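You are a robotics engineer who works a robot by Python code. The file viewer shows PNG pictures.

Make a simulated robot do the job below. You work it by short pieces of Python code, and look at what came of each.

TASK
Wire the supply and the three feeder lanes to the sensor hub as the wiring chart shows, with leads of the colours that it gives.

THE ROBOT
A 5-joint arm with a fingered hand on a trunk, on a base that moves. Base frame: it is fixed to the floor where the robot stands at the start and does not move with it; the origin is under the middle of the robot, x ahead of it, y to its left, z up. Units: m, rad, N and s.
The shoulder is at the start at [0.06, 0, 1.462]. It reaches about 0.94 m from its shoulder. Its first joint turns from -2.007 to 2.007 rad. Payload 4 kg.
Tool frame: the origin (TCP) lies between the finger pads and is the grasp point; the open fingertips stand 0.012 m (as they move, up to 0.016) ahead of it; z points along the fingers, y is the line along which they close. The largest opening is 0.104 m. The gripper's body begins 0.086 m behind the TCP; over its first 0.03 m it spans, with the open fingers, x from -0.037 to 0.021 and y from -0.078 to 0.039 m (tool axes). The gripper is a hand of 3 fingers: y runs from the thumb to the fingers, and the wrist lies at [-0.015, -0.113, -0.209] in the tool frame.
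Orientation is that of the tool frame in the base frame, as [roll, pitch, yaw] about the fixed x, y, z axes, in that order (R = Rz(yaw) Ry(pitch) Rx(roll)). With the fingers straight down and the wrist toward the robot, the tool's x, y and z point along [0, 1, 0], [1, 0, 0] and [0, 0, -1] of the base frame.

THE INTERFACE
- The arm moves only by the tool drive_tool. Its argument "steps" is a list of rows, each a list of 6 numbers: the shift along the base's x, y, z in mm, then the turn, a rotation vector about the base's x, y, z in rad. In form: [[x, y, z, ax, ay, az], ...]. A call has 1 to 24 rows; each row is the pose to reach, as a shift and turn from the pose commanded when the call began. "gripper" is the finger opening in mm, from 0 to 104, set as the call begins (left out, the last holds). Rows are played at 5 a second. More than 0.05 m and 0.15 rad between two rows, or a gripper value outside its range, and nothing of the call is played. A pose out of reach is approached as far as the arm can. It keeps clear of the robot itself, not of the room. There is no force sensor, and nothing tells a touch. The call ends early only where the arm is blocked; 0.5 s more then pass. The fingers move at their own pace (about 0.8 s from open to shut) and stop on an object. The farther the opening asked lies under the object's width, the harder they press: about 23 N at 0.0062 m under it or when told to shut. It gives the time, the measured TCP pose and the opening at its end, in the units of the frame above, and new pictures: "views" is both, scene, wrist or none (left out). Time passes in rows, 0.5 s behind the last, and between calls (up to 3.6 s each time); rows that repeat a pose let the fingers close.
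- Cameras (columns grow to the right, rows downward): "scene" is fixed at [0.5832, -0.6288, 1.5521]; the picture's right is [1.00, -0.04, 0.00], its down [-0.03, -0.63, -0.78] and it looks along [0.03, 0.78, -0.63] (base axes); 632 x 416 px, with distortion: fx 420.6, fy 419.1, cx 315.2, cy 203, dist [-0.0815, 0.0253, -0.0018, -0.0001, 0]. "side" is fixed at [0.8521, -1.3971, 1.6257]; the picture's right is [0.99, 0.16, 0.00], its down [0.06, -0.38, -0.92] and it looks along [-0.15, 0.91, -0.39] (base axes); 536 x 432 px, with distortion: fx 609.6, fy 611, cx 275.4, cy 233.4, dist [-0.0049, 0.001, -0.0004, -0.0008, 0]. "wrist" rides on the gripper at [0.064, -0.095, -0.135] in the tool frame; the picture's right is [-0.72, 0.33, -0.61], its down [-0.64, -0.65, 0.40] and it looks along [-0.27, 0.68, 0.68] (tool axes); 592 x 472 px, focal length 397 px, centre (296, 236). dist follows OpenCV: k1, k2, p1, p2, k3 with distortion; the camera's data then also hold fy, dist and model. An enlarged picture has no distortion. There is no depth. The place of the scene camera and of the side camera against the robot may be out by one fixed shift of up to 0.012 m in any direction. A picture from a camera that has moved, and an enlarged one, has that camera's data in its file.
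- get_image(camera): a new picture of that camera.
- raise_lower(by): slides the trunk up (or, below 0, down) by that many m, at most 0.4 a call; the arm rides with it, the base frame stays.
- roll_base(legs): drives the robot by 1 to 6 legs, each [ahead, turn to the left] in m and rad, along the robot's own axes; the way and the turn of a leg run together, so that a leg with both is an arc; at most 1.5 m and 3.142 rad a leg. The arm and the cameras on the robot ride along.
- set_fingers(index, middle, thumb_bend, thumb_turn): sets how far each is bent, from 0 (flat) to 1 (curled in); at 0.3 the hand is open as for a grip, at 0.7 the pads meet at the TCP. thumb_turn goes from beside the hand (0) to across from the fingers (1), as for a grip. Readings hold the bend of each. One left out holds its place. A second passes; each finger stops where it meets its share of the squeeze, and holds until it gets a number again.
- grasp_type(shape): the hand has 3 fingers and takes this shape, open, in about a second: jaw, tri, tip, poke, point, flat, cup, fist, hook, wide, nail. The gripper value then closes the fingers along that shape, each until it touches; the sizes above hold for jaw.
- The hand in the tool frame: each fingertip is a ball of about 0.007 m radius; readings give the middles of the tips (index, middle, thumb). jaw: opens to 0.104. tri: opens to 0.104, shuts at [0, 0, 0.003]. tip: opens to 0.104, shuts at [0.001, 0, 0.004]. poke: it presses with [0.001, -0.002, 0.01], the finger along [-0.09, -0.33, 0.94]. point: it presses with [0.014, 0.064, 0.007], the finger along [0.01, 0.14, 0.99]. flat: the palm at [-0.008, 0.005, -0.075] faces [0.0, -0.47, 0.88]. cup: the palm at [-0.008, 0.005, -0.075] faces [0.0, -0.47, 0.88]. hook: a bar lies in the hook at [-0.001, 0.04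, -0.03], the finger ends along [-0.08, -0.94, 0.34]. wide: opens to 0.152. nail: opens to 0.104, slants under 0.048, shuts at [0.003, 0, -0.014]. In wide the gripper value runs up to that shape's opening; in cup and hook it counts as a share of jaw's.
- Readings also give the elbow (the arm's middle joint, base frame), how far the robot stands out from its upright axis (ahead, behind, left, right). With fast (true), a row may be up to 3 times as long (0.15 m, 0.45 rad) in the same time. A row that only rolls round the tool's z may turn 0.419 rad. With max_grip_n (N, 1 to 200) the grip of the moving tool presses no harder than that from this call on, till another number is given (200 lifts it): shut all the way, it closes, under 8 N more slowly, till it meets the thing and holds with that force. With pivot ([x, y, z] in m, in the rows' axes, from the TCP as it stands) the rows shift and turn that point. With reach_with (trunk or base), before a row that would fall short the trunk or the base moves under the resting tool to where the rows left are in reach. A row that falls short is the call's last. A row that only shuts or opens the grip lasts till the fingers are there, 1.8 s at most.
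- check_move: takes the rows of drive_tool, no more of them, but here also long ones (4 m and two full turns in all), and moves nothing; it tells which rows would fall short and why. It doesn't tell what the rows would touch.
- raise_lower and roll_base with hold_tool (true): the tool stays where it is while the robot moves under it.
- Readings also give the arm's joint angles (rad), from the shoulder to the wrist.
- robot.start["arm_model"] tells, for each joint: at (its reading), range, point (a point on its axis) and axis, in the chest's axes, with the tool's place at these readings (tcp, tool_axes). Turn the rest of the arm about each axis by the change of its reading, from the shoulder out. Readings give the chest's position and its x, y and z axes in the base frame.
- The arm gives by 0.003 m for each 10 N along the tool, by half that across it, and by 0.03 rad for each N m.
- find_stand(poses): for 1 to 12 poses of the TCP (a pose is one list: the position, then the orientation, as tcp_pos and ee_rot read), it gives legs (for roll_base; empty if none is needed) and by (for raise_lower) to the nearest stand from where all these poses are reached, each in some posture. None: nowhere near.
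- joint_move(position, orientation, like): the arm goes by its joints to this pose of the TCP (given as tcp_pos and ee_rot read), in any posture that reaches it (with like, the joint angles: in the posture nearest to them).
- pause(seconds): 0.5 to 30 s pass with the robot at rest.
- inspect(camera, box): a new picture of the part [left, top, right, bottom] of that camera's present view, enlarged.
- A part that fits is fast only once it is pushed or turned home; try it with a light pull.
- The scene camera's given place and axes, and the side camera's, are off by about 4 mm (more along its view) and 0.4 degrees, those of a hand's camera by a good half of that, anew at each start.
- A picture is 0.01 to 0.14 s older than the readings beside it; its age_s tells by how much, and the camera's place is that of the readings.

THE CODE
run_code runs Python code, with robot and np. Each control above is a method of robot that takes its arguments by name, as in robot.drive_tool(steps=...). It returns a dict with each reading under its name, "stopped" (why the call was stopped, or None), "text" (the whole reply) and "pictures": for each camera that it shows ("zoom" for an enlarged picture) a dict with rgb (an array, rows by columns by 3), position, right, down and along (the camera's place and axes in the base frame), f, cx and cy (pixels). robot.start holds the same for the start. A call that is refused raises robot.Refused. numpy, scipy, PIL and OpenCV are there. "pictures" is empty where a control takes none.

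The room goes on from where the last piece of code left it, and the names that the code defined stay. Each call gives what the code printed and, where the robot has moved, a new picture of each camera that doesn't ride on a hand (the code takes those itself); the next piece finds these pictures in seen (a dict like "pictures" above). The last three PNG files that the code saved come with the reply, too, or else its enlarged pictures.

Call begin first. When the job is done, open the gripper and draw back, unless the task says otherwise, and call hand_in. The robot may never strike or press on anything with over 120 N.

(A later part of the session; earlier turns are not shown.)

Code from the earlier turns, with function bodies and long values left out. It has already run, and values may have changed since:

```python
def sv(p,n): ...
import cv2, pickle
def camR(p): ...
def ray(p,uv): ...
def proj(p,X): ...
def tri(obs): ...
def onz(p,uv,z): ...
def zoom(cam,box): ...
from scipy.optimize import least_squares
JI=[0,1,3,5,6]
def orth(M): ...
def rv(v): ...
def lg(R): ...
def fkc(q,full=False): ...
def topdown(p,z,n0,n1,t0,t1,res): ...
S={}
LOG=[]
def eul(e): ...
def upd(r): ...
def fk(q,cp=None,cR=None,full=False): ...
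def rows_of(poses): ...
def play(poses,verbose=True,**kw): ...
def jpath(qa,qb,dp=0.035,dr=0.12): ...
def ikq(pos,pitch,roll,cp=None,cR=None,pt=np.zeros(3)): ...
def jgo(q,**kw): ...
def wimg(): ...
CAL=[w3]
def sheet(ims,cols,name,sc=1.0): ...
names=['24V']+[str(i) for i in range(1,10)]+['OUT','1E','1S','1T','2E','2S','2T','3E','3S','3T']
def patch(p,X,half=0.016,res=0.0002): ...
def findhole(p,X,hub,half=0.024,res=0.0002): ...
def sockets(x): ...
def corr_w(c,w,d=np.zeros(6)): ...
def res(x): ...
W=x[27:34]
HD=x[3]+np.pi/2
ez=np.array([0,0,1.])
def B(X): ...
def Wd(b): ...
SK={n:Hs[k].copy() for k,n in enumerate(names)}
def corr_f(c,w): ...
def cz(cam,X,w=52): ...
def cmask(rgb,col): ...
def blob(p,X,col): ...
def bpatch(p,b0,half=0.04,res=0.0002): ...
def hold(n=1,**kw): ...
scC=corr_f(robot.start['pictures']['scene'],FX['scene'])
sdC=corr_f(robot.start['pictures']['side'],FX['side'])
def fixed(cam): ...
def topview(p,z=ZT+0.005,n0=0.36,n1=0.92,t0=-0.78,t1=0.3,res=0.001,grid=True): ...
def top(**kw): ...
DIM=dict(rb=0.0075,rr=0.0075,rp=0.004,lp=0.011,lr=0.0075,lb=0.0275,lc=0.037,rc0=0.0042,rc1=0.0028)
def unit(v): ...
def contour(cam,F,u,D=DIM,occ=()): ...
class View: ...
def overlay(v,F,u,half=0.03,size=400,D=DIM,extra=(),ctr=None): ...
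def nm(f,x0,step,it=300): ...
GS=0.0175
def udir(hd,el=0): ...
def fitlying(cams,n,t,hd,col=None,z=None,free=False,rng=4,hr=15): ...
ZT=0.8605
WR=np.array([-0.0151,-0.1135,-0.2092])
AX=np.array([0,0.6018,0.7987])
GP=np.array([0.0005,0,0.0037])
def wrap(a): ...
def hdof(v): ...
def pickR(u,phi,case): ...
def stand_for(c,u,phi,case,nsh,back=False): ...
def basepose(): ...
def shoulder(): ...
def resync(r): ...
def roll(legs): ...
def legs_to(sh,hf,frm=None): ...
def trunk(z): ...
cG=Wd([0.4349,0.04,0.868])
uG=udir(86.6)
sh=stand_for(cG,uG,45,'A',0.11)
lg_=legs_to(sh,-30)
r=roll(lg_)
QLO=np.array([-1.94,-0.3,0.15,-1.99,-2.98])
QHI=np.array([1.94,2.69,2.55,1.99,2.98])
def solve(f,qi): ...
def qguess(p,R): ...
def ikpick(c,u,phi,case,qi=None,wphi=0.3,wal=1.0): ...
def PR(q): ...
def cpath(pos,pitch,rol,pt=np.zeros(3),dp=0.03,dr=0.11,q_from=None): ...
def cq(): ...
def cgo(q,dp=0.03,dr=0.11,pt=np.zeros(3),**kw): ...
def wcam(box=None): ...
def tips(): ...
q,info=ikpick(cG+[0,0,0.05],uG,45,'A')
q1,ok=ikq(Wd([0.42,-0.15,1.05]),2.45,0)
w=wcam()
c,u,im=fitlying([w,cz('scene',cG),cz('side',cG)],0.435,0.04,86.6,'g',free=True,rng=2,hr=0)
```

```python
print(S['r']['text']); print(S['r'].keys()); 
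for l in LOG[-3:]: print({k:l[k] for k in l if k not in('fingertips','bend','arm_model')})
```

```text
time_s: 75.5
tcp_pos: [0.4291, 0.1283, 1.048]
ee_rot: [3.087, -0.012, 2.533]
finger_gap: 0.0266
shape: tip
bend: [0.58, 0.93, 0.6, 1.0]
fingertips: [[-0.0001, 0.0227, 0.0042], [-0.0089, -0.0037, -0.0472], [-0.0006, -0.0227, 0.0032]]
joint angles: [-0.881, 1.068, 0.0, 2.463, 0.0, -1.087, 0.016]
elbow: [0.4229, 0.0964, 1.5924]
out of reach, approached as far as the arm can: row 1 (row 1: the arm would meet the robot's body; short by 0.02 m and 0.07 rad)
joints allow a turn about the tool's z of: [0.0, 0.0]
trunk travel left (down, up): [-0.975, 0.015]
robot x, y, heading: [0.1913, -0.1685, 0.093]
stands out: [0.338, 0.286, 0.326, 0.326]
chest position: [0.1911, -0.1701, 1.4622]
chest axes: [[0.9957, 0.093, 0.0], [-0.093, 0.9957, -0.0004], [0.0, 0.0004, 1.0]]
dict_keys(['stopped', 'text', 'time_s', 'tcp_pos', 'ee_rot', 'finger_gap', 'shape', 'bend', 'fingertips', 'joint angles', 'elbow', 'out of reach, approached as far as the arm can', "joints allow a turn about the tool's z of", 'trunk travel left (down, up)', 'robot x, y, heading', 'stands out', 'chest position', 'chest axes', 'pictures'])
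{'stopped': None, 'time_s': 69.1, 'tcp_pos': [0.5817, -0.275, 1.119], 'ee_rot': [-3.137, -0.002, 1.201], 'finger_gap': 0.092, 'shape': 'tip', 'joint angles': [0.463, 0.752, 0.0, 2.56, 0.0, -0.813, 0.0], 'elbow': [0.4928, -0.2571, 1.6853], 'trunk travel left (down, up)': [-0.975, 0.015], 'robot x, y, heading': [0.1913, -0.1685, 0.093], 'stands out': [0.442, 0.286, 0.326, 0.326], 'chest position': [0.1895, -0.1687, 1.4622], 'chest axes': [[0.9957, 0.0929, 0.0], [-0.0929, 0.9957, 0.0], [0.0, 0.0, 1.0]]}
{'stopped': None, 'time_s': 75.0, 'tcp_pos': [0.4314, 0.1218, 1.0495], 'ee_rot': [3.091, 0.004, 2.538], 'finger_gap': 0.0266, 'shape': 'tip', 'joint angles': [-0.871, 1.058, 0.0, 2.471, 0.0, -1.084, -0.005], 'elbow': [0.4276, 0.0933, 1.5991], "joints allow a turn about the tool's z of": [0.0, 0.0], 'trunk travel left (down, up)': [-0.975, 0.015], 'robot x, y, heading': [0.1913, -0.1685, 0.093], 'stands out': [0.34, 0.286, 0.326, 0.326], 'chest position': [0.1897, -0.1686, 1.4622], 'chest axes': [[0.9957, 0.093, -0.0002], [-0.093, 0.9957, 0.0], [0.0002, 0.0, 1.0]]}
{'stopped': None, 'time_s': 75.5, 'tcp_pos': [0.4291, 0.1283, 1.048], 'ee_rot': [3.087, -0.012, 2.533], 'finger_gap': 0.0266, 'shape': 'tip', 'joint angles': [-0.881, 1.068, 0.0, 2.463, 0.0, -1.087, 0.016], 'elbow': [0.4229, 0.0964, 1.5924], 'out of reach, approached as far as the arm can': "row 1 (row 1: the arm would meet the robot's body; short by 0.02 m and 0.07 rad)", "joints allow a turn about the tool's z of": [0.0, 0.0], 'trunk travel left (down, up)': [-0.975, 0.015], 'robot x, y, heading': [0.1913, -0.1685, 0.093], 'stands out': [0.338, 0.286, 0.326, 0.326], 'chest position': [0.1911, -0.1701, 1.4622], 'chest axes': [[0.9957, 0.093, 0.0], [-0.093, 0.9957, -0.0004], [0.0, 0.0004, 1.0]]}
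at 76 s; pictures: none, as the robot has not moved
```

```python
OOR='out of reach, approached as far as the arm can'
class Short(Exception): pass
def check(poses):
    t=robot.check_move(steps=rows_of(poses[:24]))['text']; return 'every row is in reach' in t,t
def play(poses,verbose=True,chk=True,**kw):
    r=None
    for i in range(0,len(poses),24):
        ch=poses[i:i+24]
        if chk:
            ok,t=check(ch)
            if not ok: raise Short('not moved: '+t)
        r=upd(robot.drive_tool(steps=rows_of(ch),**kw))
        S['pc'],S['Rc']=ch[-1][0].copy(),ch[-1][1].copy()
        if r['stopped'] or OOR in r:
            S['pc'],S['Rc']=S['p'].copy(),S['R'].copy(); raise Short(r['text'])
    if verbose: print('t',r['time_s'],'pB',B(S['p']),'err mm',np.round(B(S['p']-poses[-1][0])*1000,1),'rot',np.round(lg(S['R']@poses[-1][1].T),3),'q',S['q'],'gap',S['gap'],'cz',S['cp'][2])
    return r
def hold(n=1,**kw): return play([(S['pc'],S['Rc'])]*n,verbose=False,chk=False,**kw)
resync(robot.pause(seconds=0.5)); print(S['p'],S['cp'],fk(S['q'])[0]-S['p'])
q,info=ikpick(cG+[0,0,0.05],uG,45,'A')
print(check([fk(q)])[1])
print(check([fk(ikpick(cG,uG,45,'A')[0])])[1])
P=cpath(Wd([0.48,-0.08,0.97]),2.3,0.4); print(check(P)[1])
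```

```text
[0.429  0.1282 1.0482] [ 0.1911 -0.1703  1.4622] [ 0.0002 -0.0028  0.0003]
would fall short: row 1 (row 1: the arm would meet the robot's body; short by 0.224 m and 0.838 rad; another posture of the arm reaches the last pose; with reach_with the robot looks for a place from which the rows are in reach)
fingertips at the last pose, as now bent (base frame): [[0.346, 0.296, 0.918], [0.347, 0.247, 0.948], [0.309, 0.271, 0.918]]
would fall short: row 1 (row 1: the arm can't take that pose from this posture; short by 0.201 m and 0.663 rad; another posture of the arm reaches the last pose; with reach_with the robot looks for a place from which the rows are in reach)
fingertips at the last pose, as now bent (base frame): [[0.346, 0.296, 0.868], [0.347, 0.247, 0.898], [0.309, 0.271, 0.868]]
every row is in reach
fingertips at the last pose, as now bent (base frame): [[0.45, 0.229, 0.97], [0.442, 0.19, 1.011], [0.418, 0.198, 0.964]]
at 76 s; pictures: scene, side
```

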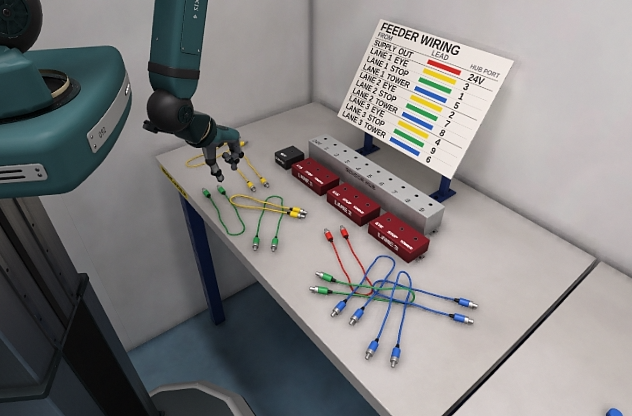

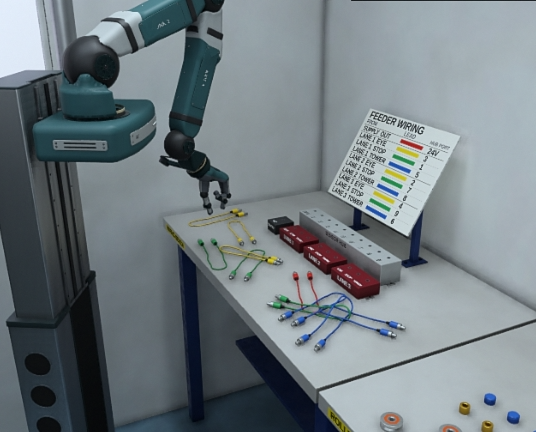

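```python
CH=[]
def upd(r):
    S['r']=r; S['p']=np.array(r['tcp_pos']); S['R']=eul(r['ee_rot']); S['q']=np.array(r['joint angles'])[JI]
    S['gap']=r['finger_gap']; S['base']=np.array(r['robot x, y, heading'])
    cp=np.array(r['chest position']); cR=orth(np.array(r['chest axes']).T); yaw=np.arctan2(cR[1,0],cR[0,0])
    if CH and (np.linalg.norm(cp[:2]-CH[-1][0][:2])>0.004 or abs(wrap(yaw-CH[-1][1]))>0.006): CH.clear()
    imp=S['p']-cR@fkc(S['q'])[0]; CH.append((cp,yaw,imp)); del CH[:-12]
    xy=np.mean([0.5*c[0][:2]+0.5*c[2][:2] for c in CH],0); S['cp']=np.r_[xy,cp[2]]; S['cR']=rv([0,0,np.mean([c[1] for c in CH])])
    LOG.append({k:v for k,v in r.items() if k not in('pictures','text')}); return r
def blend(g=0.5):
    S['pc']=S['pc']+g*(S['p']-S['pc']); S['Rc']=rv(g*lg(S['R']@S['Rc'].T))@S['Rc']
upd(S['r'])
play(cpath(Wd([0.48,-0.08,0.97]),2.3,0.4)); blend()
q,info=ikpick(cG+[0,0,0.05],uG,45,'A'); print(info)
cgo(q); print(S['r']['chest position'],S['cp'],fk(S['q'])[0]-S['p']); blend()
w=wcam(); sv(w,'a.png')
c,u,im=fitlying([w,cz('scene',cG),cz('side',cG)],0.435,0.04,86.6,'g',free=True,rng=2,hr=0); sheet(im,3,'b.png')
```

```text
t 77.8 pB [ 0.4773 -0.0822  0.9681] err mm [-2.7 -2.2 -1.9] rot [-0.004 -0.    -0.002] q [-0.953  1.367  2.103 -1.169  0.398] gap 0.0266 cz 1.4622
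{'poserr': 0.0, 'hderr': -0.0, 'alpha': 0.1, 'phi': 44.1}
t 79.5 pB [0.4318 0.0361 0.9207] err mm [-3.  -1.   0.4] rot [-0.002 -0.003  0.002] q [-1.216  1.616  1.843 -1.278  1.011] gap 0.0266 cz 1.4623
[0.1911, -0.1703, 1.4623] [ 0.1905 -0.1695  1.4623] [0.0014 0.0002 0.0007]
plug centre [0.4349 0.0397 0.8678] hd 86.8 el 1.6 score 0.28
at 79 s; pictures: scene, side, a.png, b.png
```

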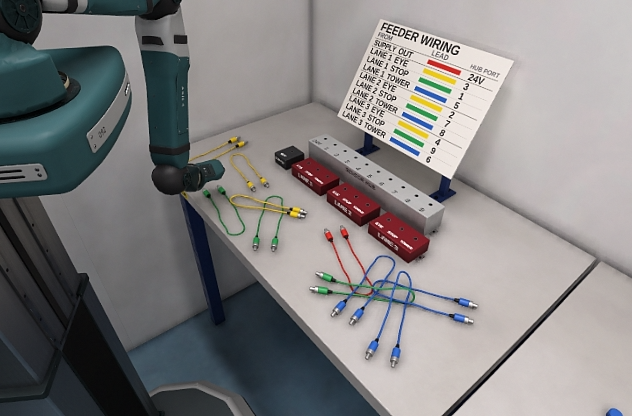

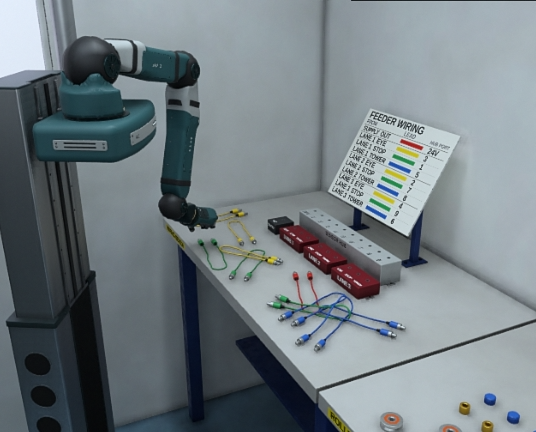

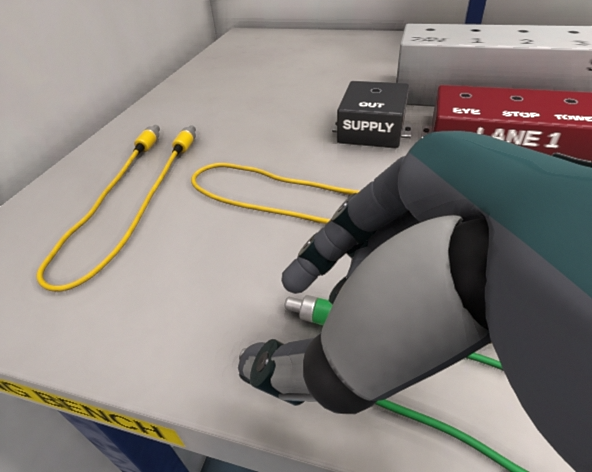

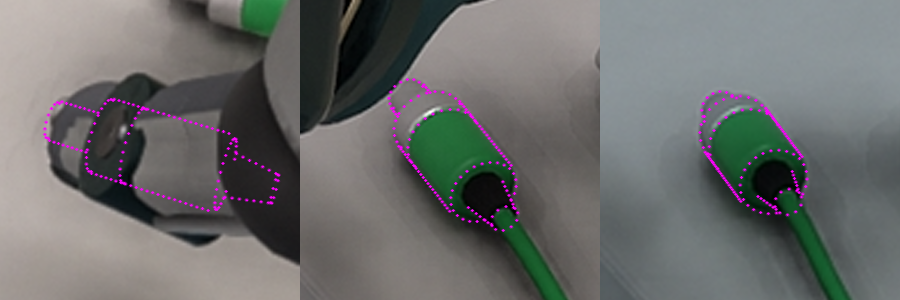

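```python
for dz in (0.03,0.014):
    q,info=ikpick(cG+[0,0,dz],uG,45,'A',qi=q); cgo(q,dp=0.012); blend(0.7)
q,info=ikpick(cG+[0,0,0.001],uG,45,'A',qi=q); cgo(q,dp=0.006)
print('grip pt',B(S['p']+S['R']@GP),[B(S['p']+S['R']@t_) for t_ in tips()])
def look3(X,name='a.png',wbox=(170,210,370,370),ws=(52,45)):
    ims=[cz('scene',X,ws[0])['rgb'],cz('side',X,ws[1])['rgb'],wcam(wbox)['rgb']]
    sheet([cv2.resize(i,(int(i.shape[1]*380/i.shape[0]),380),interpolation=cv2.INTER_AREA)[:, max(0,(int(i.shape[1]*380/i.shape[0])-470)//2):][:,:470] for i in ims],3,name)
look3(cG)
```

```text
t 80.4 pB [0.4342 0.0379 0.9011] err mm [-0.5  0.9  0.8] rot [-0.002 -0.002  0.002] q [-1.216  1.67   1.775 -1.262  1.011] gap 0.0266 cz 1.4622
t 81.4 pB [0.4353 0.0364 0.8847] err mm [ 0.6 -0.7  0.4] rot [-0.002  0.004 -0.006] q [-1.213  1.717  1.716 -1.248  1.019] gap 0.0266 cz 1.4622
t 82.3 pB [0.4341 0.0368 0.8718] err mm [-0.6 -0.2  0.5] rot [-0.001 -0.002  0.001] q [-1.216  1.754  1.669 -1.241  1.011] gap 0.0271 cz 1.4623
grip pt [0.4343 0.0398 0.8695] [array([0.457 , 0.0383, 0.8688]), array([ 0.4281, -0.002 ,  0.8996]), array([0.4117, 0.0397, 0.8699])]
at 82 s; pictures: scene, side, a.png
```

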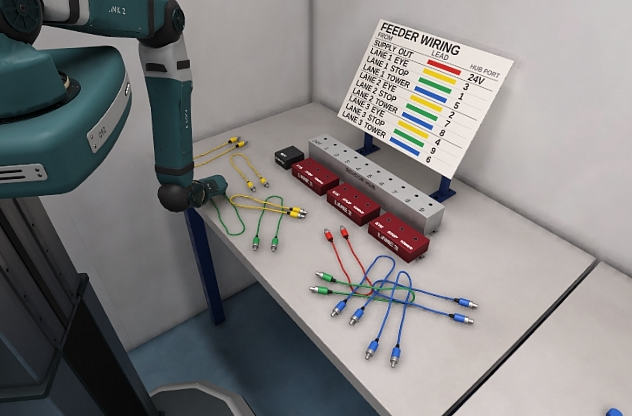

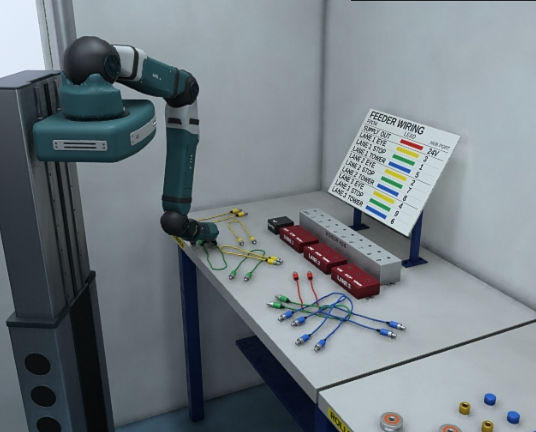

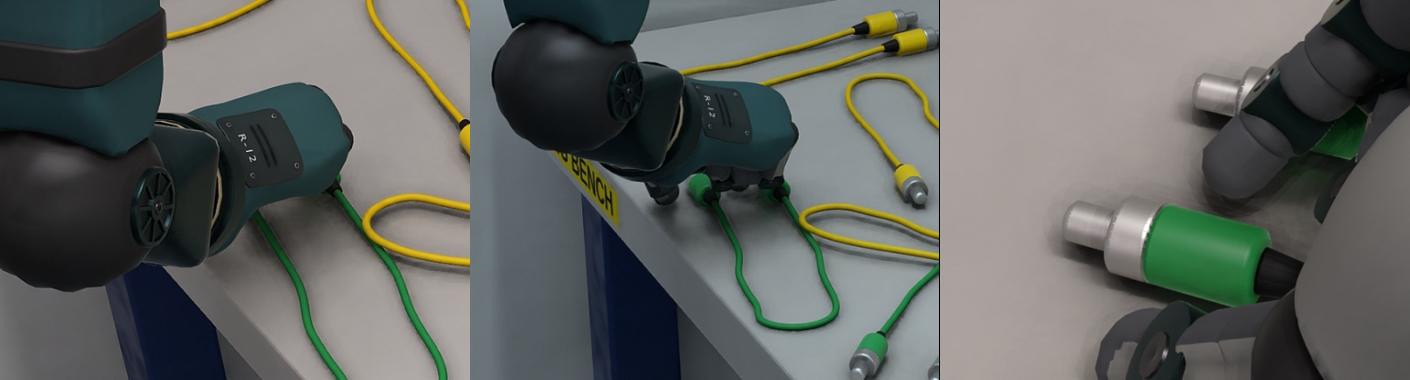

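```python
wz=wcam((190,230,350,358)); v=View(wz,cG)
keys=['rb','rr','rp','lp','lr','lb']
def pose5(x,c0,hd): u=udir(hd+x[2]*3,x[3]*3); return c0+Wd([x[0],x[1],0])*1e-3+GS*u,u
def DD(x): 
    D=dict(DIM); 
    for k,d in zip(keys,x): D[k]=DIM[k]+d*1e-3
    return D
xx=np.zeros(4)
for sg in (0.8,0.35): xx,fv=nm(lambda x:-v.score(*pose5(x,cG,86.8),sg),xx,[.6]*4,300)
print(xx,fv)
y=np.r_[xx,np.zeros(6)]
for sg in (0.3,0.18): y,fv=nm(lambda x:-v.score(*pose5(x[:4],cG,86.8),sg,DD(x[4:])),y,[.25]*10,1000)
print(y,fv,DD(y[4:])); im1=overlay(v,*pose5(y[:4],cG,86.8),size=600,D=DD(y[4:]))
r=hold(3,gripper=0,max_grip_n=20); print(r['finger_gap'],tips())
w2=wcam((190,230,350,358))
q,info=ikpick(cG+[0,0,0.022],uG,45,'A',qi=q); cgo(q,dp=0.007); print(tips())
w3=wcam((190,230,350,358)); sheet([im1,w2['rgb'],w3['rgb']],3,'a.png',0.8)
```

```text
[ 0.0571 -1.3263 -0.851  -0.9856] -0.5287796522037223
[ 0.0389 -1.5296 -1.0364 -1.2664 -0.0197  0.0237  0.0105  0.4514  0.1676 -0.1519] -0.48324987883752385 {'rb': np.float64(0.0074803055700276185), 'rr': np.float64(0.0075236984208172574), 'rp': np.float64(0.004010481924467821), 'lp': np.float64(0.011451445066066287), 'lr': np.float64(0.007667572826882834), 'lb': np.float64(0.02734808136424211), 'lc': 0.037, 'rc0': 0.0042, 'rc1': 0.0028}
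0.0091 [[ 0.0008  0.0125  0.0038]
 [-0.0089 -0.0036 -0.0541]
 [ 0.0022 -0.0118  0.0025]]
t 85.1 pB [0.4341 0.0382 0.891 ] err mm [-0.6  1.1 -1.3] rot [-0.002 -0.004  0.002] q [-1.215  1.698  1.738 -1.253  1.009] gap 0.0095 cz 1.4622
[[ 0.0008  0.0125  0.0038]
 [-0.0097 -0.0018 -0.058 ]
 [ 0.0022 -0.0118  0.0025]]
at 85 s; pictures: scene, side, a.png
```

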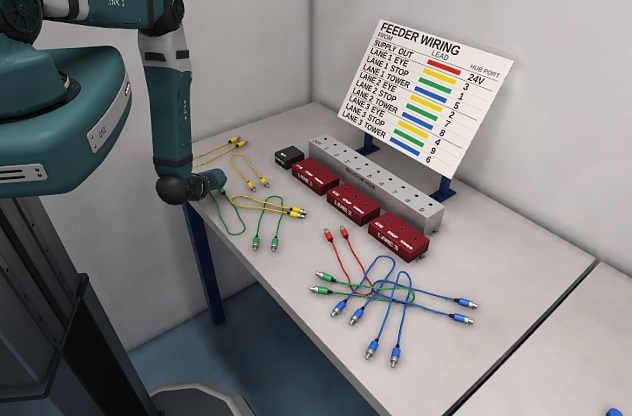

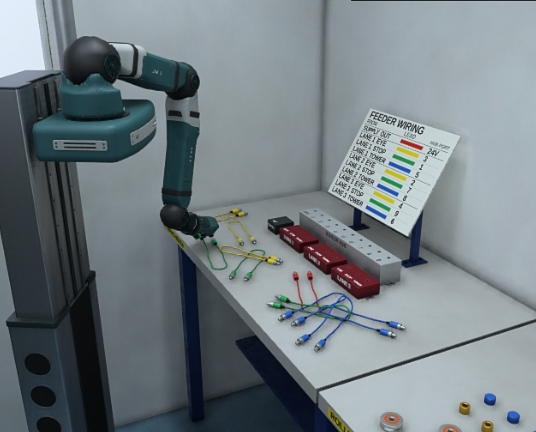

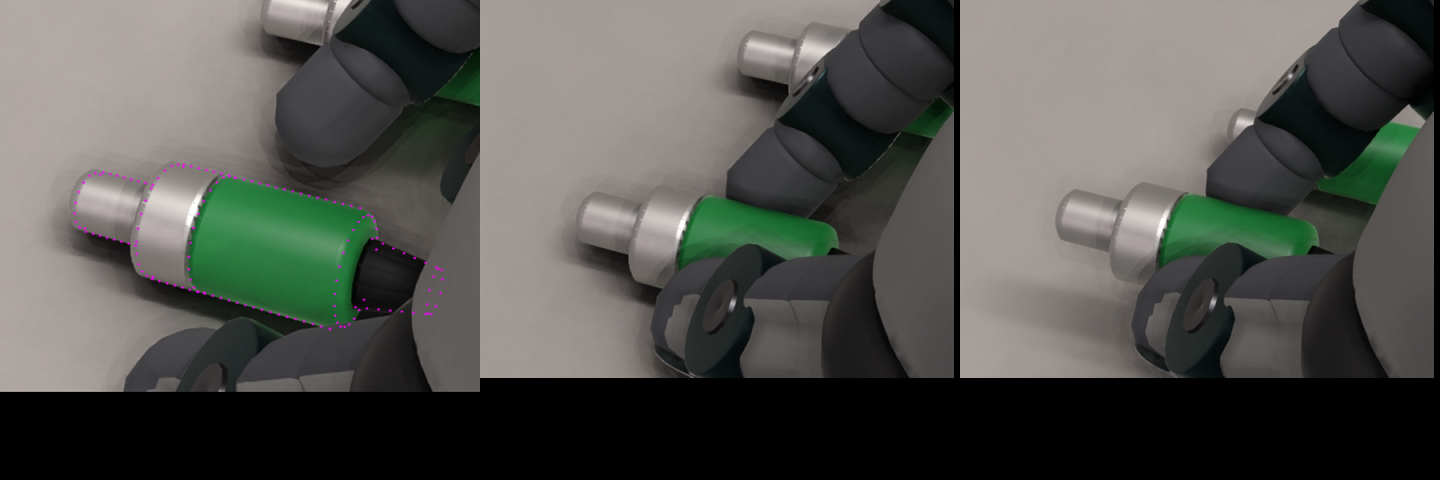

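```python
DIM.update(lp=0.0114,lr=0.0076,lb=0.0274)
pi_,ro_=PR(q)
play(cpath(Wd([0.52,0.02,1.0]),pi_,ro_,dp=0.02)); a=cz('side',Wd([0.5,0,0.95]),100)
play(cpath(Wd([0.56,0.0,1.13]),pi_,ro_,dp=0.02)); b=cz('side',Wd([0.5,0,1.0]),100)
sheet([a['rgb'],b['rgb'],wcam((150,200,390,392))['rgb']],3,'a.png',0.85); print(tips())
```

```text
t 87.1 pB [0.5192 0.0203 0.9991] err mm [-0.8  0.3 -0.9] rot [-0.003 -0.003 -0.   ] q [-1.084  1.363  1.941 -1.122  1.011] gap 0.0096 cz 1.4622
t 89.0 pB [0.5614 0.0008 1.1312] err mm [1.4 0.8 1.2] rot [-0.    -0.004  0.002] q [-1.011  0.962  2.168 -0.948  1.009] gap 0.0096 cz 1.4622
[[ 0.0008  0.0125  0.0038]
 [-0.0097 -0.0018 -0.058 ]
 [ 0.0026 -0.011   0.0021]]
at 89 s; pictures: scene, side, a.png
```

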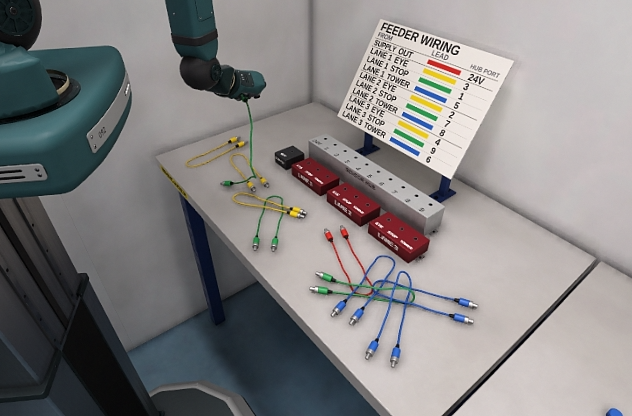

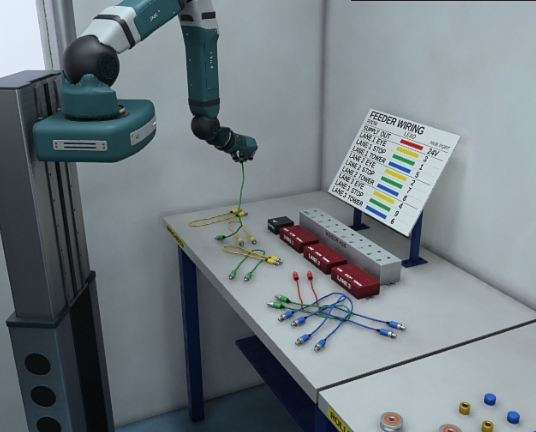

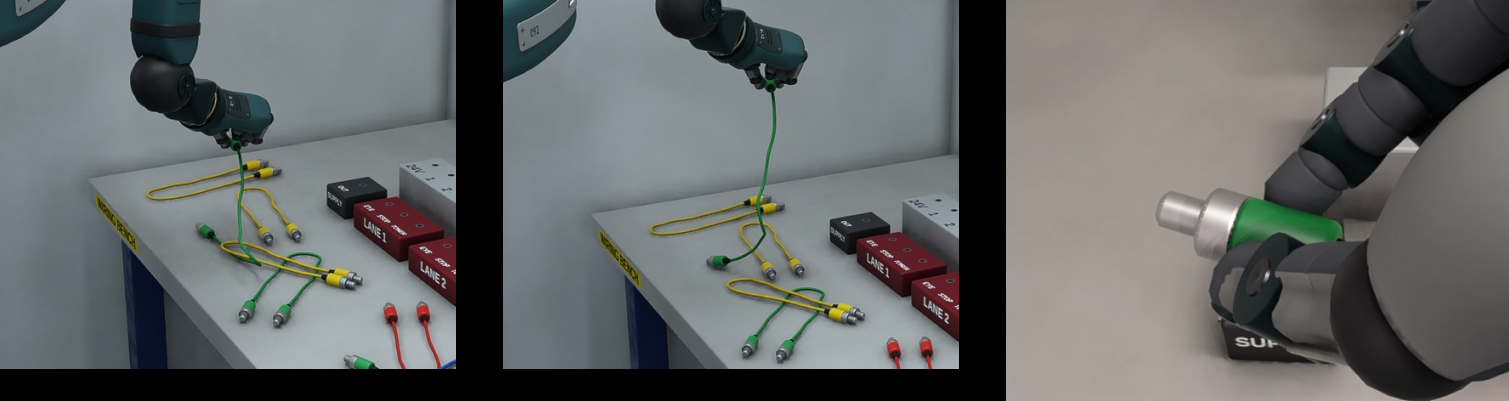

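```python
WP=np.mean([c['tR'].T@(c['position']-c['tp']) for c in CAL],0); WRm=orth(np.mean([camR(c)@c['tR'] for c in CAL],0)); print(WP,WRm)
WP=WP+WRm.T@W[:3]; WRm=rv(W[3:6])@WRm
def intool(c): return dict(rgb=c['rgb'],position=WP,right=WRm[0],down=WRm[1],along=WRm[2],f=c['f'],cx=c['cx'],cy=c['cy'])
def totool(c,p,R):
    Rc=camR(c)@R; return dict(rgb=c['rgb'],position=R.T@(c['position']-p),right=Rc[0],down=Rc[1],along=Rc[2],f=c['f'],cx=c['cx'],cy=c['cy'])
def focc():
    t_=tips(); o=[]
    for tp,kn in ((t_[0],np.array([0,0.021,-0.027])),(t_[2],np.array([0,-0.019,-0.028]))):
        for s,r in ((0,.0078),(.25,.008),(.5,.0085),(.75,.0095),(1,.011)): o.append((tp+kn*s,r))
    tp=t_[2]+np.array([0,-0.019,-0.028])
    for s in np.linspace(0,1,6): o.append((tp+s*np.array([0,-0.010,-0.04]),0.011+0.004*s))
    return o
HB=(185,235,335,355)
def inpose(x):
    th=np.radians(x[3]*3); ya=np.radians(x[4]*3); u=np.array([np.sin(th)*np.cos(ya),np.sin(ya),np.cos(th)*np.cos(ya)])
    u0=np.array([np.sin(th),0,np.cos(th)]); nn=np.array([np.cos(th),0,-np.sin(th)])
    t_=tips(); m=(t_[0]+t_[2])/2
    return m+(x[0]*1e-3)*u+x[1]*1e-3*nn+np.array([0,x[2]*1e-3,0]),u   # x0: ring face ahead of the pinch, mm
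def fithand(x0=None,cams=None,th0=45,wide=True,pr=0.01):
    if cams is None: cams=[intool(wcam(HB))]
    oc=focc(); V=[View(c,np.zeros(3),oc) for c in cams]
    f=lambda x,sig:-sum(v.score(*inpose(x),sig) for v in V)+pr*((x[2]/1.0)**2+(x[4]/2)**2*0.5+(x[1]/3)**2*0.5)
    x0=np.array([17,0,0,th0/3,0.]) if x0 is None else np.array(x0,float); st=[x0]
    if wide:
        g=[x0+np.array([a,b,0,c,0]) for a in (-6,-4,-2,0,2,4,6) for b in (-3,-1.5,0,1.5,3) for c in (-6,-4,-2,0,2,4,6)]
        st=[g[i] for i in np.argsort([f(x,0.8) for x in g])[:3]]
    best=[]
    for x in st:
        x,_=nm(lambda x:f(x,0.5),x,[.7,.7,.4,.8,.6],200); best.append(nm(lambda x:f(x,0.22),x,[.3,.3,.3,.4,.4],300))
    x,fv=min(best,key=lambda b:b[1]); F,u=inpose(x); S['hx']=x; S['F']=F; S['u']=u; S['tip']=F+u*DIM['lp']
    print('in hand: ahead %.1f side %.1f y %.1f theta %.1f yaw %.1f score %.2f tip'%(x[0],x[1],x[2],x[3]*3,x[4]*3,-fv),S['tip']*1000)
    return [overlay(v,F,u,half=0.026) for v in V]
im=fithand(cams=[intool(w3)]); im+=fithand()
play(cpath(Wd([0.56,0.02,1.29]),pi_-0.2,ro_,dp=0.02)); hold(5); im+=fithand(S['hx']); sheet(im,3,'a.png')
```

```text
[ 0.0647 -0.0952 -0.1353] [[-0.7195  0.3261 -0.6132]
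 [-0.6405 -0.653   0.4042]
 [-0.2686  0.6835  0.6787]]
in hand: ahead 15.5 side -3.2 y -0.5 theta 45.6 yaw 0.3 score 0.30 tip [18.6707  0.3297 24.0808]
in hand: ahead 16.1 side -3.2 y -0.4 theta 47.8 yaw 1.6 score 0.32 tip [19.8802  1.1529 23.7668]
t 92.7 pB [0.5583 0.0201 1.2912] err mm [-1.7  0.1  1.2] rot [ 0.002  0.001 -0.002] q [-1.045  0.567  2.358 -0.946  1.016] gap 0.0096 cz 1.4622
in hand: ahead 16.3 side -3.7 y -0.2 theta 45.9 yaw 1.1 score 0.22 tip [19.0175  1.0225 24.8234]
at 94 s; pictures: scene, side, a.png
```

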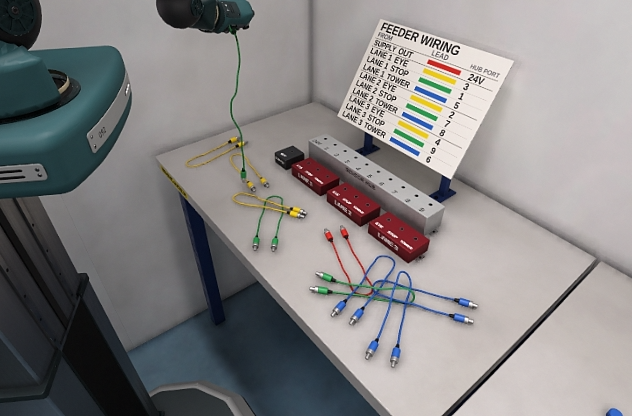

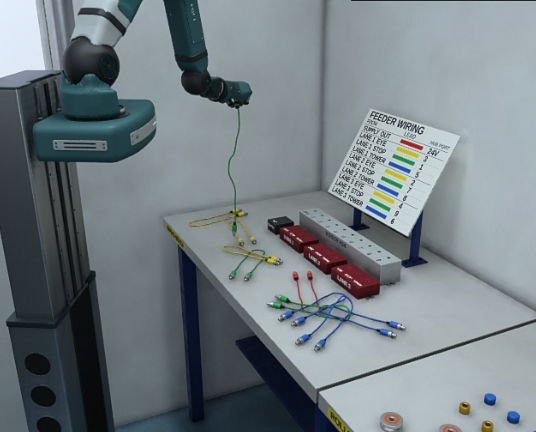

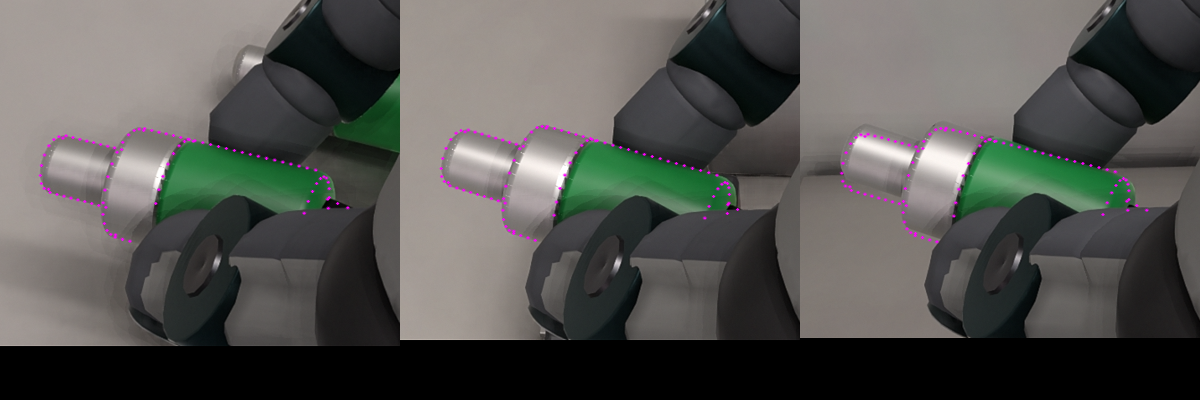

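```python
X,e=tri([(scC,(243,172)),(sdC,(239,212))]); print(B(X),e,B(S['p']))
q_=cq(); pi2,ro2=PR(q_)
play(cpath(Wd([0.575,0.02,1.32]),pi2,ro2,dp=0.015))
play(cpath(Wd([0.60,-0.17,1.32]),pi2,0.6,dp=0.015)); hold(8)
a=cz('side',Wd([0.58,-0.2,0.93]),70); b=cz('scene',Wd([0.58,-0.2,0.93]),80)
im=fithand(S['hx']); sheet([a['rgb'],b['rgb'][:,60:-60],im[0]],3,'a.png',0.85)
```

```text
[ 0.483  -0.1266  1.0159] [12.87, 12.87] [0.5583 0.0202 1.2907]
t 98.8 pB [0.5748 0.0202 1.3217] err mm [-0.2  0.2  1.7] rot [ 0.     0.    -0.002] q [-1.031  0.489  2.33  -0.84   1.014] gap 0.008 cz 1.4622
t 102.4 pB [ 0.6005 -0.1689  1.3194] err mm [ 0.5  1.1 -0.6] rot [ 0.004 -0.004 -0.001] q [-0.686  0.386  2.477 -0.885  0.602] gap 0.0084 cz 1.4622
in hand: ahead 16.6 side -2.4 y -0.1 theta 56.1 yaw 3.2 score 0.46 tip [22.988   0.9111 20.9925]
at 105 s; pictures: scene, side, a.png
```

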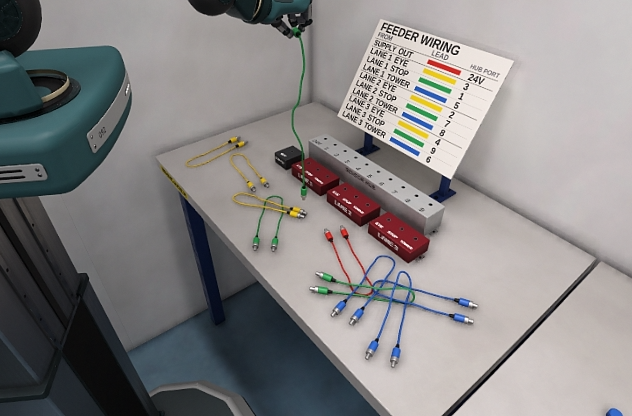

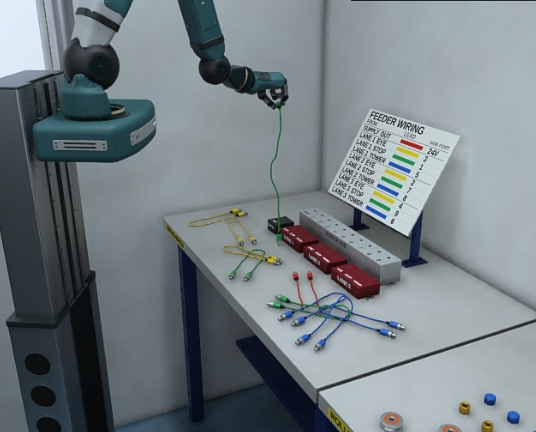

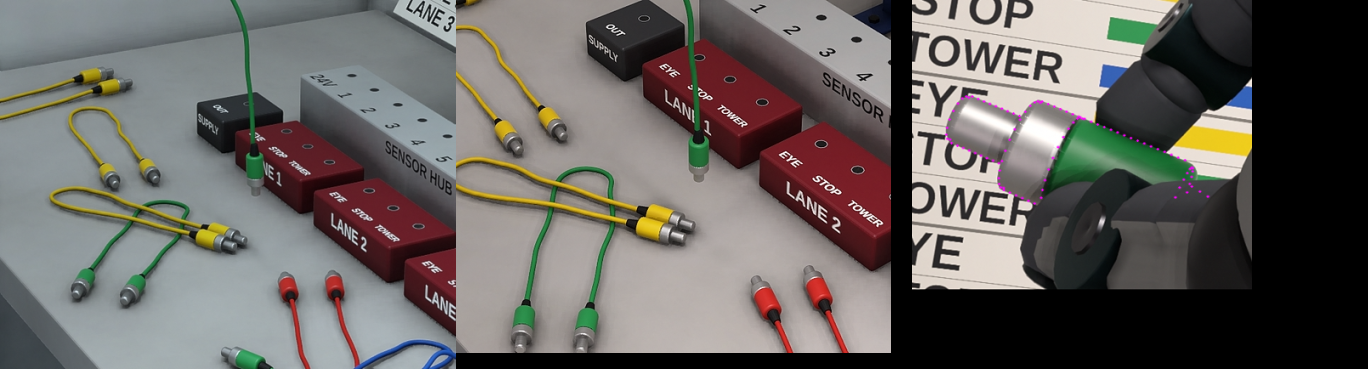

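```python
X,e=tri([(scC,(304,191)),(sdC,(279,237))]); print(B(X),e,B(S['p']))
d=Wd([0.60,-0.225,0])-X; d[2]=0; p1=S['p']+d; pi2,ro2=PR(cq())
hz=X[2]-0.029-ZT; print('tip above bench',hz)
P=cpath(p1+[0,0,-hz+0.005],pi2,ro2,dp=0.012); play(P,max_grip_n=30,gripper=0)
P=cpath(S['pc']+Wd([0,-0.03,-0.03]),pi2,ro2,dp=0.008); play(P)
P=cpath(S['pc']+Wd([0,-0.07,-0.10]),pi2+0.2,0.2,dp=0.02); play(P)
a=cz('side',Wd([0.58,-0.25,0.93]),70); b=cz('scene',Wd([0.58,-0.25,0.93]),80)
im=fithand(S['hx']); sheet([a['rgb'],b['rgb'][:,60:-60],im[0]],3,'a.png',0.85)
```

```text
[ 0.5843 -0.2066  0.9541] [0.39, 0.39] [ 0.6006 -0.1687  1.3194]
tip above bench 0.0646179002107573
t 110.3 pB [ 0.616  -0.1863  1.2599] err mm [-0.3  0.8  0.1] rot [-0.    -0.    -0.002] q [-0.646  0.611  2.398 -1.031  0.6  ] gap 0.0083 cz 1.4622
t 112.1 pB [ 0.6164 -0.2168  1.2299] err mm [0.2 0.4 0.1] rot [-0.    -0.     0.003] q [-0.59   0.71   2.384 -1.114  0.599] gap 0.0082 cz 1.4622
t 114.4 pB [ 0.6154 -0.2871  1.1292] err mm [-0.8  0.1 -0.6] rot [ 0.    -0.002 -0.001] q [-0.473  0.901  2.222 -0.942  0.202] gap 0.0082 cz 1.4622
in hand: ahead 16.9 side -2.8 y -0.3 theta 61.9 yaw 2.7 score 0.43 tip [24.3154  0.4408 18.9008]
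at 115 s; pictures: scene, side, a.png
```

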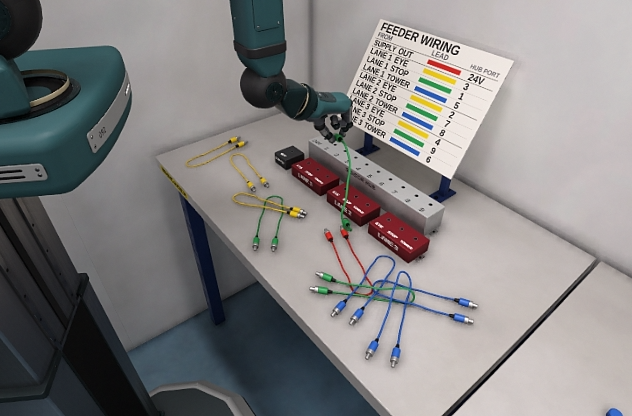

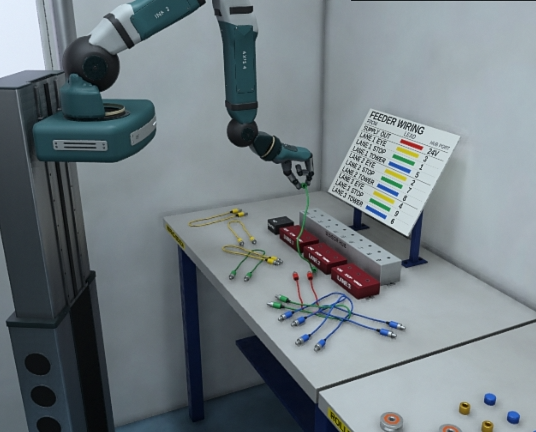

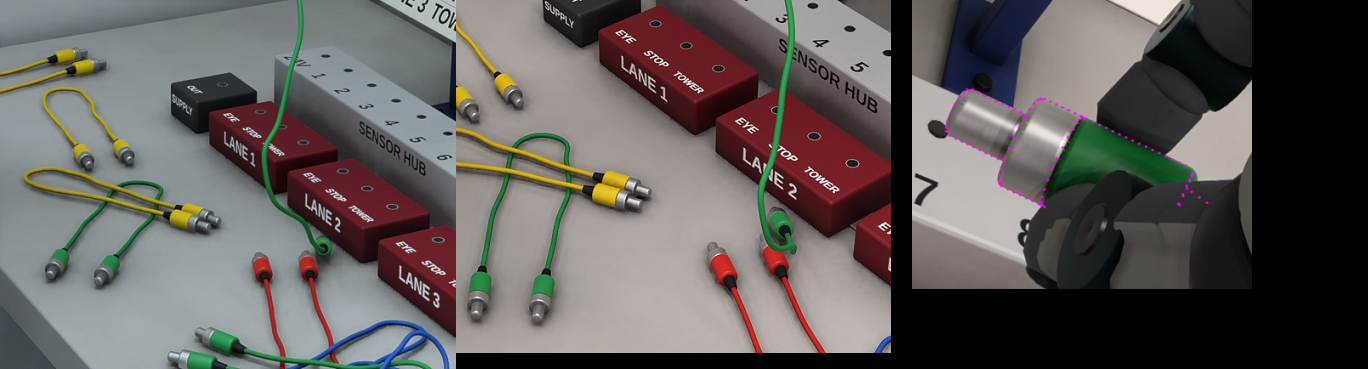

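```python
def ikins(tipw,axis=-ez,qi=None,tp=None,u=None):
    tp=S['tip'] if tp is None else tp; u=S['u'] if u is None else u
    f=lambda p,R:np.r_[(p+R@tp-tipw)*1000,(R@u-axis)*100]
    if qi is None:
        l=S['cR'].T@(tipw-S['cp']); qi=np.array([-np.arctan2(l[1],l[0]-.06),1.3,1.2,-0.4,-1.0*np.sign(u[0])])
    q,e=solve(f,qi); assert np.abs(e).max()<0.3,('ins unreachable',q,e); return q
qI=ikins(SK['3S']+[0,0,0.02]); p,R,pts=fk(qI,full=True); print(qI,PR(qI),'cam',B(p+R@WP),'wrist',B(pts[3]))
pi2,ro2=PR(cq())
P=cpath(Wd([0.61,-0.25,1.27]),1.98,0.6,dp=0.035); play(P)
P=cpath(Wd([0.565,-0.19,1.27]),1.98,0.6,dp=0.015); play(P+[P[-1]]*2)
P=cpath(S['pc']+Wd([-0.02,-0.03,-0.04]),1.98,0.6,dp=0.012); play(P)
P=cpath(S['pc']+Wd([-0.02,-0.12,-0.11]),2.1,0.2,dp=0.025); play(P)
a=cz('scene',Wd([0.58,-0.25,0.93]),80)
P=cpath(Wd([0.62,-0.40,1.03]),2.05,-0.5,dp=0.03); play(P)
q=ikins(SK['3S']+[0,0,0.03]); cgo(q,pt=S['tip']); blend()
im=fithand(S['hx']); b=cz('scene',Wd([0.64,-0.33,0.9]),80)
sheet([a['rgb'][:,60:-60],b['rgb'][:,60:-60],im[0]],3,'a.png',0.85); sv(wcam(),'b.png')
```

```text
[-0.379   1.609   1.4098 -1.0328 -1.2995] (np.float64(1.985974204681312), np.float64(-1.2995138506357464)) cam [ 0.5519 -0.3562  0.9583] wrist [ 0.5202 -0.343   1.0645]
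t 117.2 pB [ 0.6086 -0.2499  1.2692] err mm [-1.4  0.1 -0.8] rot [ 0.004  0.    -0.004] q [-0.524  0.565  2.452 -1.04   0.604] gap 0.0084 cz 1.4622
Traceback (most recent call last):
  File "code27", line 10, in <module>
    P=cpath(Wd([0.565,-0.19,1.27]),1.98,0.6,dp=0.015); play(P+[P[-1]]*2)
  File "code16", line 22, in cpath
    s=k/n; q,ok=ikq(pa+(pos-pa)*s,pia+(pitch-pia)*s,roa+(rol-roa)*s,pt=pt); assert ok,('unreachable',k,n,q); P.append(fk(q))
                                                                                   ^^
AssertionError: ('unreachable', 5, 5, array([-0.6552,  0.5368,  2.56  , -1.1167,  0.6   ]))
at 117 s; pictures: scene, side
```

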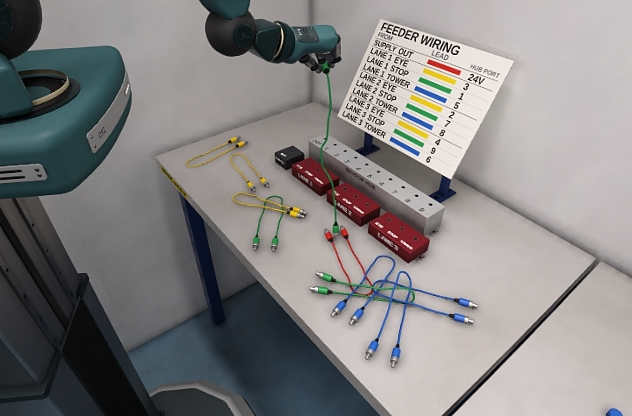

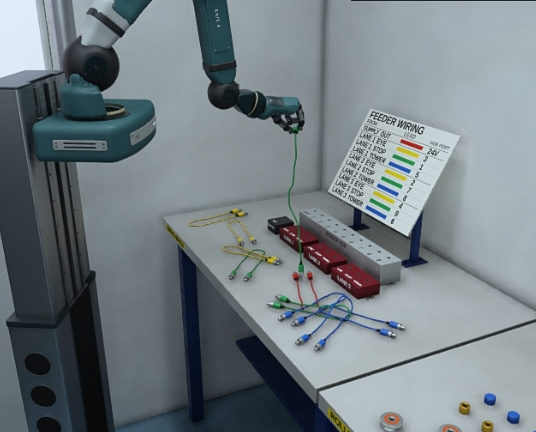

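```python
def chain(wps,q_from=None):
    P=[];qa=cq() if q_from is None else q_from
    for w in wps:
        pos,pi_,ro_=w[:3]; P+=cpath(Wd(pos),pi_,ro_,dp=w[3] if len(w)>3 else 0.03,q_from=qa); qa,ok=ikq(Wd(pos),pi_,ro_)
    return P
P1=chain([([0.585,-0.2,1.275],2.3,0.6,0.015),([0.567,-0.19,1.275],2.4,0.6,0.01),([0.547,-0.22,1.235],2.4,0.6,0.012),([0.535,-0.34,1.12],2.35,0.2,0.025)])
play(P1)
a=cz('scene',Wd([0.58,-0.25,0.93]),80)
P=cpath(Wd([0.63,-0.40,1.03]),2.05,-0.5,dp=0.03); play(P)
q=ikins(SK['3S']+[0,0,0.03]); cgo(q,pt=S['tip']); blend()
im=fithand(S['hx']); b=cz('scene',Wd([0.64,-0.33,0.9]),80)
sheet([a['rgb'][:,60:-60],b['rgb'][:,60:-60],im[0]],3,'a.png',0.85); sv(wcam(),'b.png')
```

```text
t 124.7 pB [ 0.5359 -0.3383  1.1206] err mm [0.9 1.7 0.6] rot [ 0.003 -0.002  0.002] q [-0.342  0.827  2.384 -0.862  0.202] gap 0.0087 cz 1.4623
t 126.7 pB [ 0.6316 -0.4013  1.0316] err mm [ 1.6 -1.3  1.6] rot [-0.003  0.002 -0.002] q [-0.309  1.257  1.953 -1.157 -0.501] gap 0.0082 cz 1.4623
t 129.1 pB [ 0.7197 -0.4053  0.9566] err mm [ 0.7 -1.4 -1. ] rot [-0.002  0.    -0.004] q [-0.377  1.581  1.44  -1.033 -1.299] gap 0.009 cz 1.4623
in hand: ahead 16.2 side -3.7 y -0.2 theta 73.2 yaw 0.5 score 0.44 tip [26.9682 -0.3034 14.3935]
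at 129 s; pictures: scene, side, a.png, b.png
```

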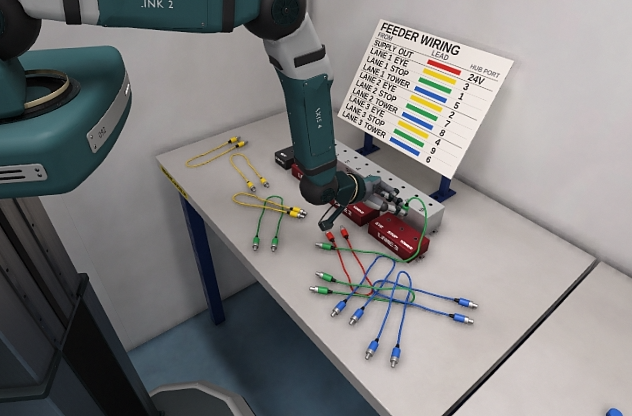

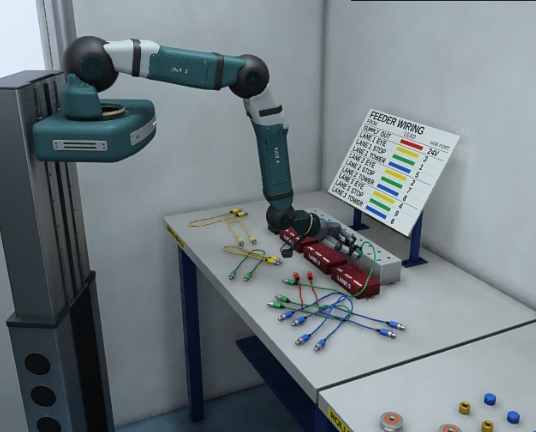

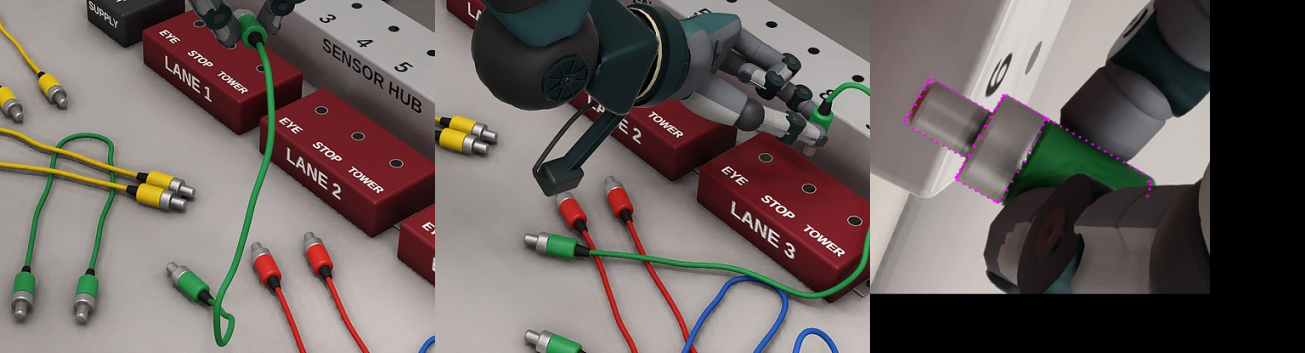

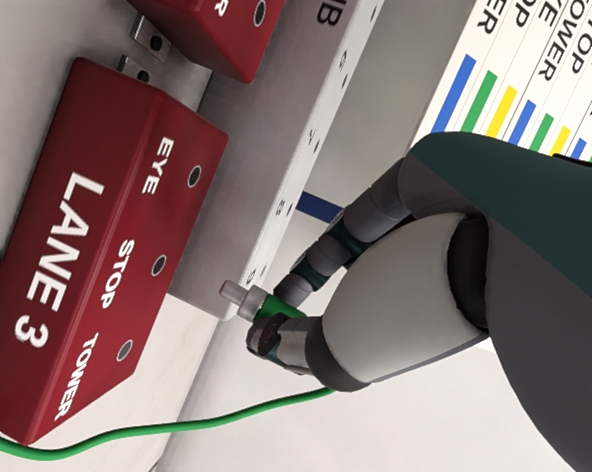

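```python
tipw=S['p']+S['R']@S['tip']
cs=[cz('scene',tipw),cz('side',tipw)]
wfull=wcam(); wz=wcam(HB)
def locate(c,ids=names,half=0.012,thr=0.72):
    ob=[]
    for n in ids:
        uv=proj(c,SK[n]); Hh,Ww=c['rgb'].shape[:2]
        if not(8<uv[0]<Ww-8 and 8<uv[1]<Hh-8) or (SK[n]-c['position'])@c['along']<0.02: continue
        d=unit(SK[n]-c['position'])
        if d[2]>-0.1: continue
        u2,s_=findhole(c,SK[n],names.index(n)<10,half=half)
        if s_>thr: ob.append((n,u2,s_))
    return ob
ob=locate(wfull,half=0.016,thr=0.5); print([(n,np.round(uv-proj(wfull,SK[n]),1),round(s_,2)) for n,uv,s_ in ob])
hx=S['hx'].copy()
im=fithand(hx,[intool(wz)]+[totool(c,S['p'],S['R']) for c in cs],wide=False,pr=0.002); sheet(im,3,'a.png')
for tl in (0,):
    q=ikins(SK['3S']-[0,0,DIM['lp']]); p,R=fk(q)
    print('tcp',B(p),'cam',B(p+R@WP),'idx knuckle',B(p+R@np.array([0,0.036,-0.025])),'idx base',B(p+R@np.array([0.005,0.035,-0.08])))
for uv in [(424,213),(443,208),(309,141)]: print('hub edge',B(onz(scC,uv,0.9262)))
for uv in [(412,252),(368,222),(430,240)]: print('lane',B(onz(scC,uv,0.8973)))
```

```text
[('5', array([ 0.3, -1.3]), 0.82), ('6', array([ 0.7, -2.5]), 0.95), ('7', array([ 0.5, -1.9]), 0.95), ('8', array([ 0.3, -1.6]), 0.95), ('9', array([ 0. , -0.8]), 0.95), ('2T', array([ 0.2, -4.6]), 0.75), ('3E', array([-0.6, -2.6]), 0.84), ('3S', array([-1. , -1.4]), 0.82), ('3T', array([-1.5, -0.2]), 0.69)]
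in hand: ahead 16.0 side -1.6 y -1.6 theta 69.0 yaw 3.3 score 0.64 tip [26.5895 -0.3109 14.1765]
tcp [ 0.7207 -0.4044  0.9157] cam [ 0.5518 -0.3626  0.9094] idx knuckle [ 0.7312 -0.3624  0.9226] idx base [ 0.6946 -0.3238  0.9377]
hub edge [ 0.7789 -0.4226  0.9262]
hub edge [ 0.8301 -0.439   0.9262]
hub edge [0.7693 0.0139 0.9262]
lane [ 0.6824 -0.4761  0.8973]
lane [ 0.6759 -0.3408  0.8973]
lane [ 0.7447 -0.4759  0.8973]
at 129 s; pictures: a.png
```

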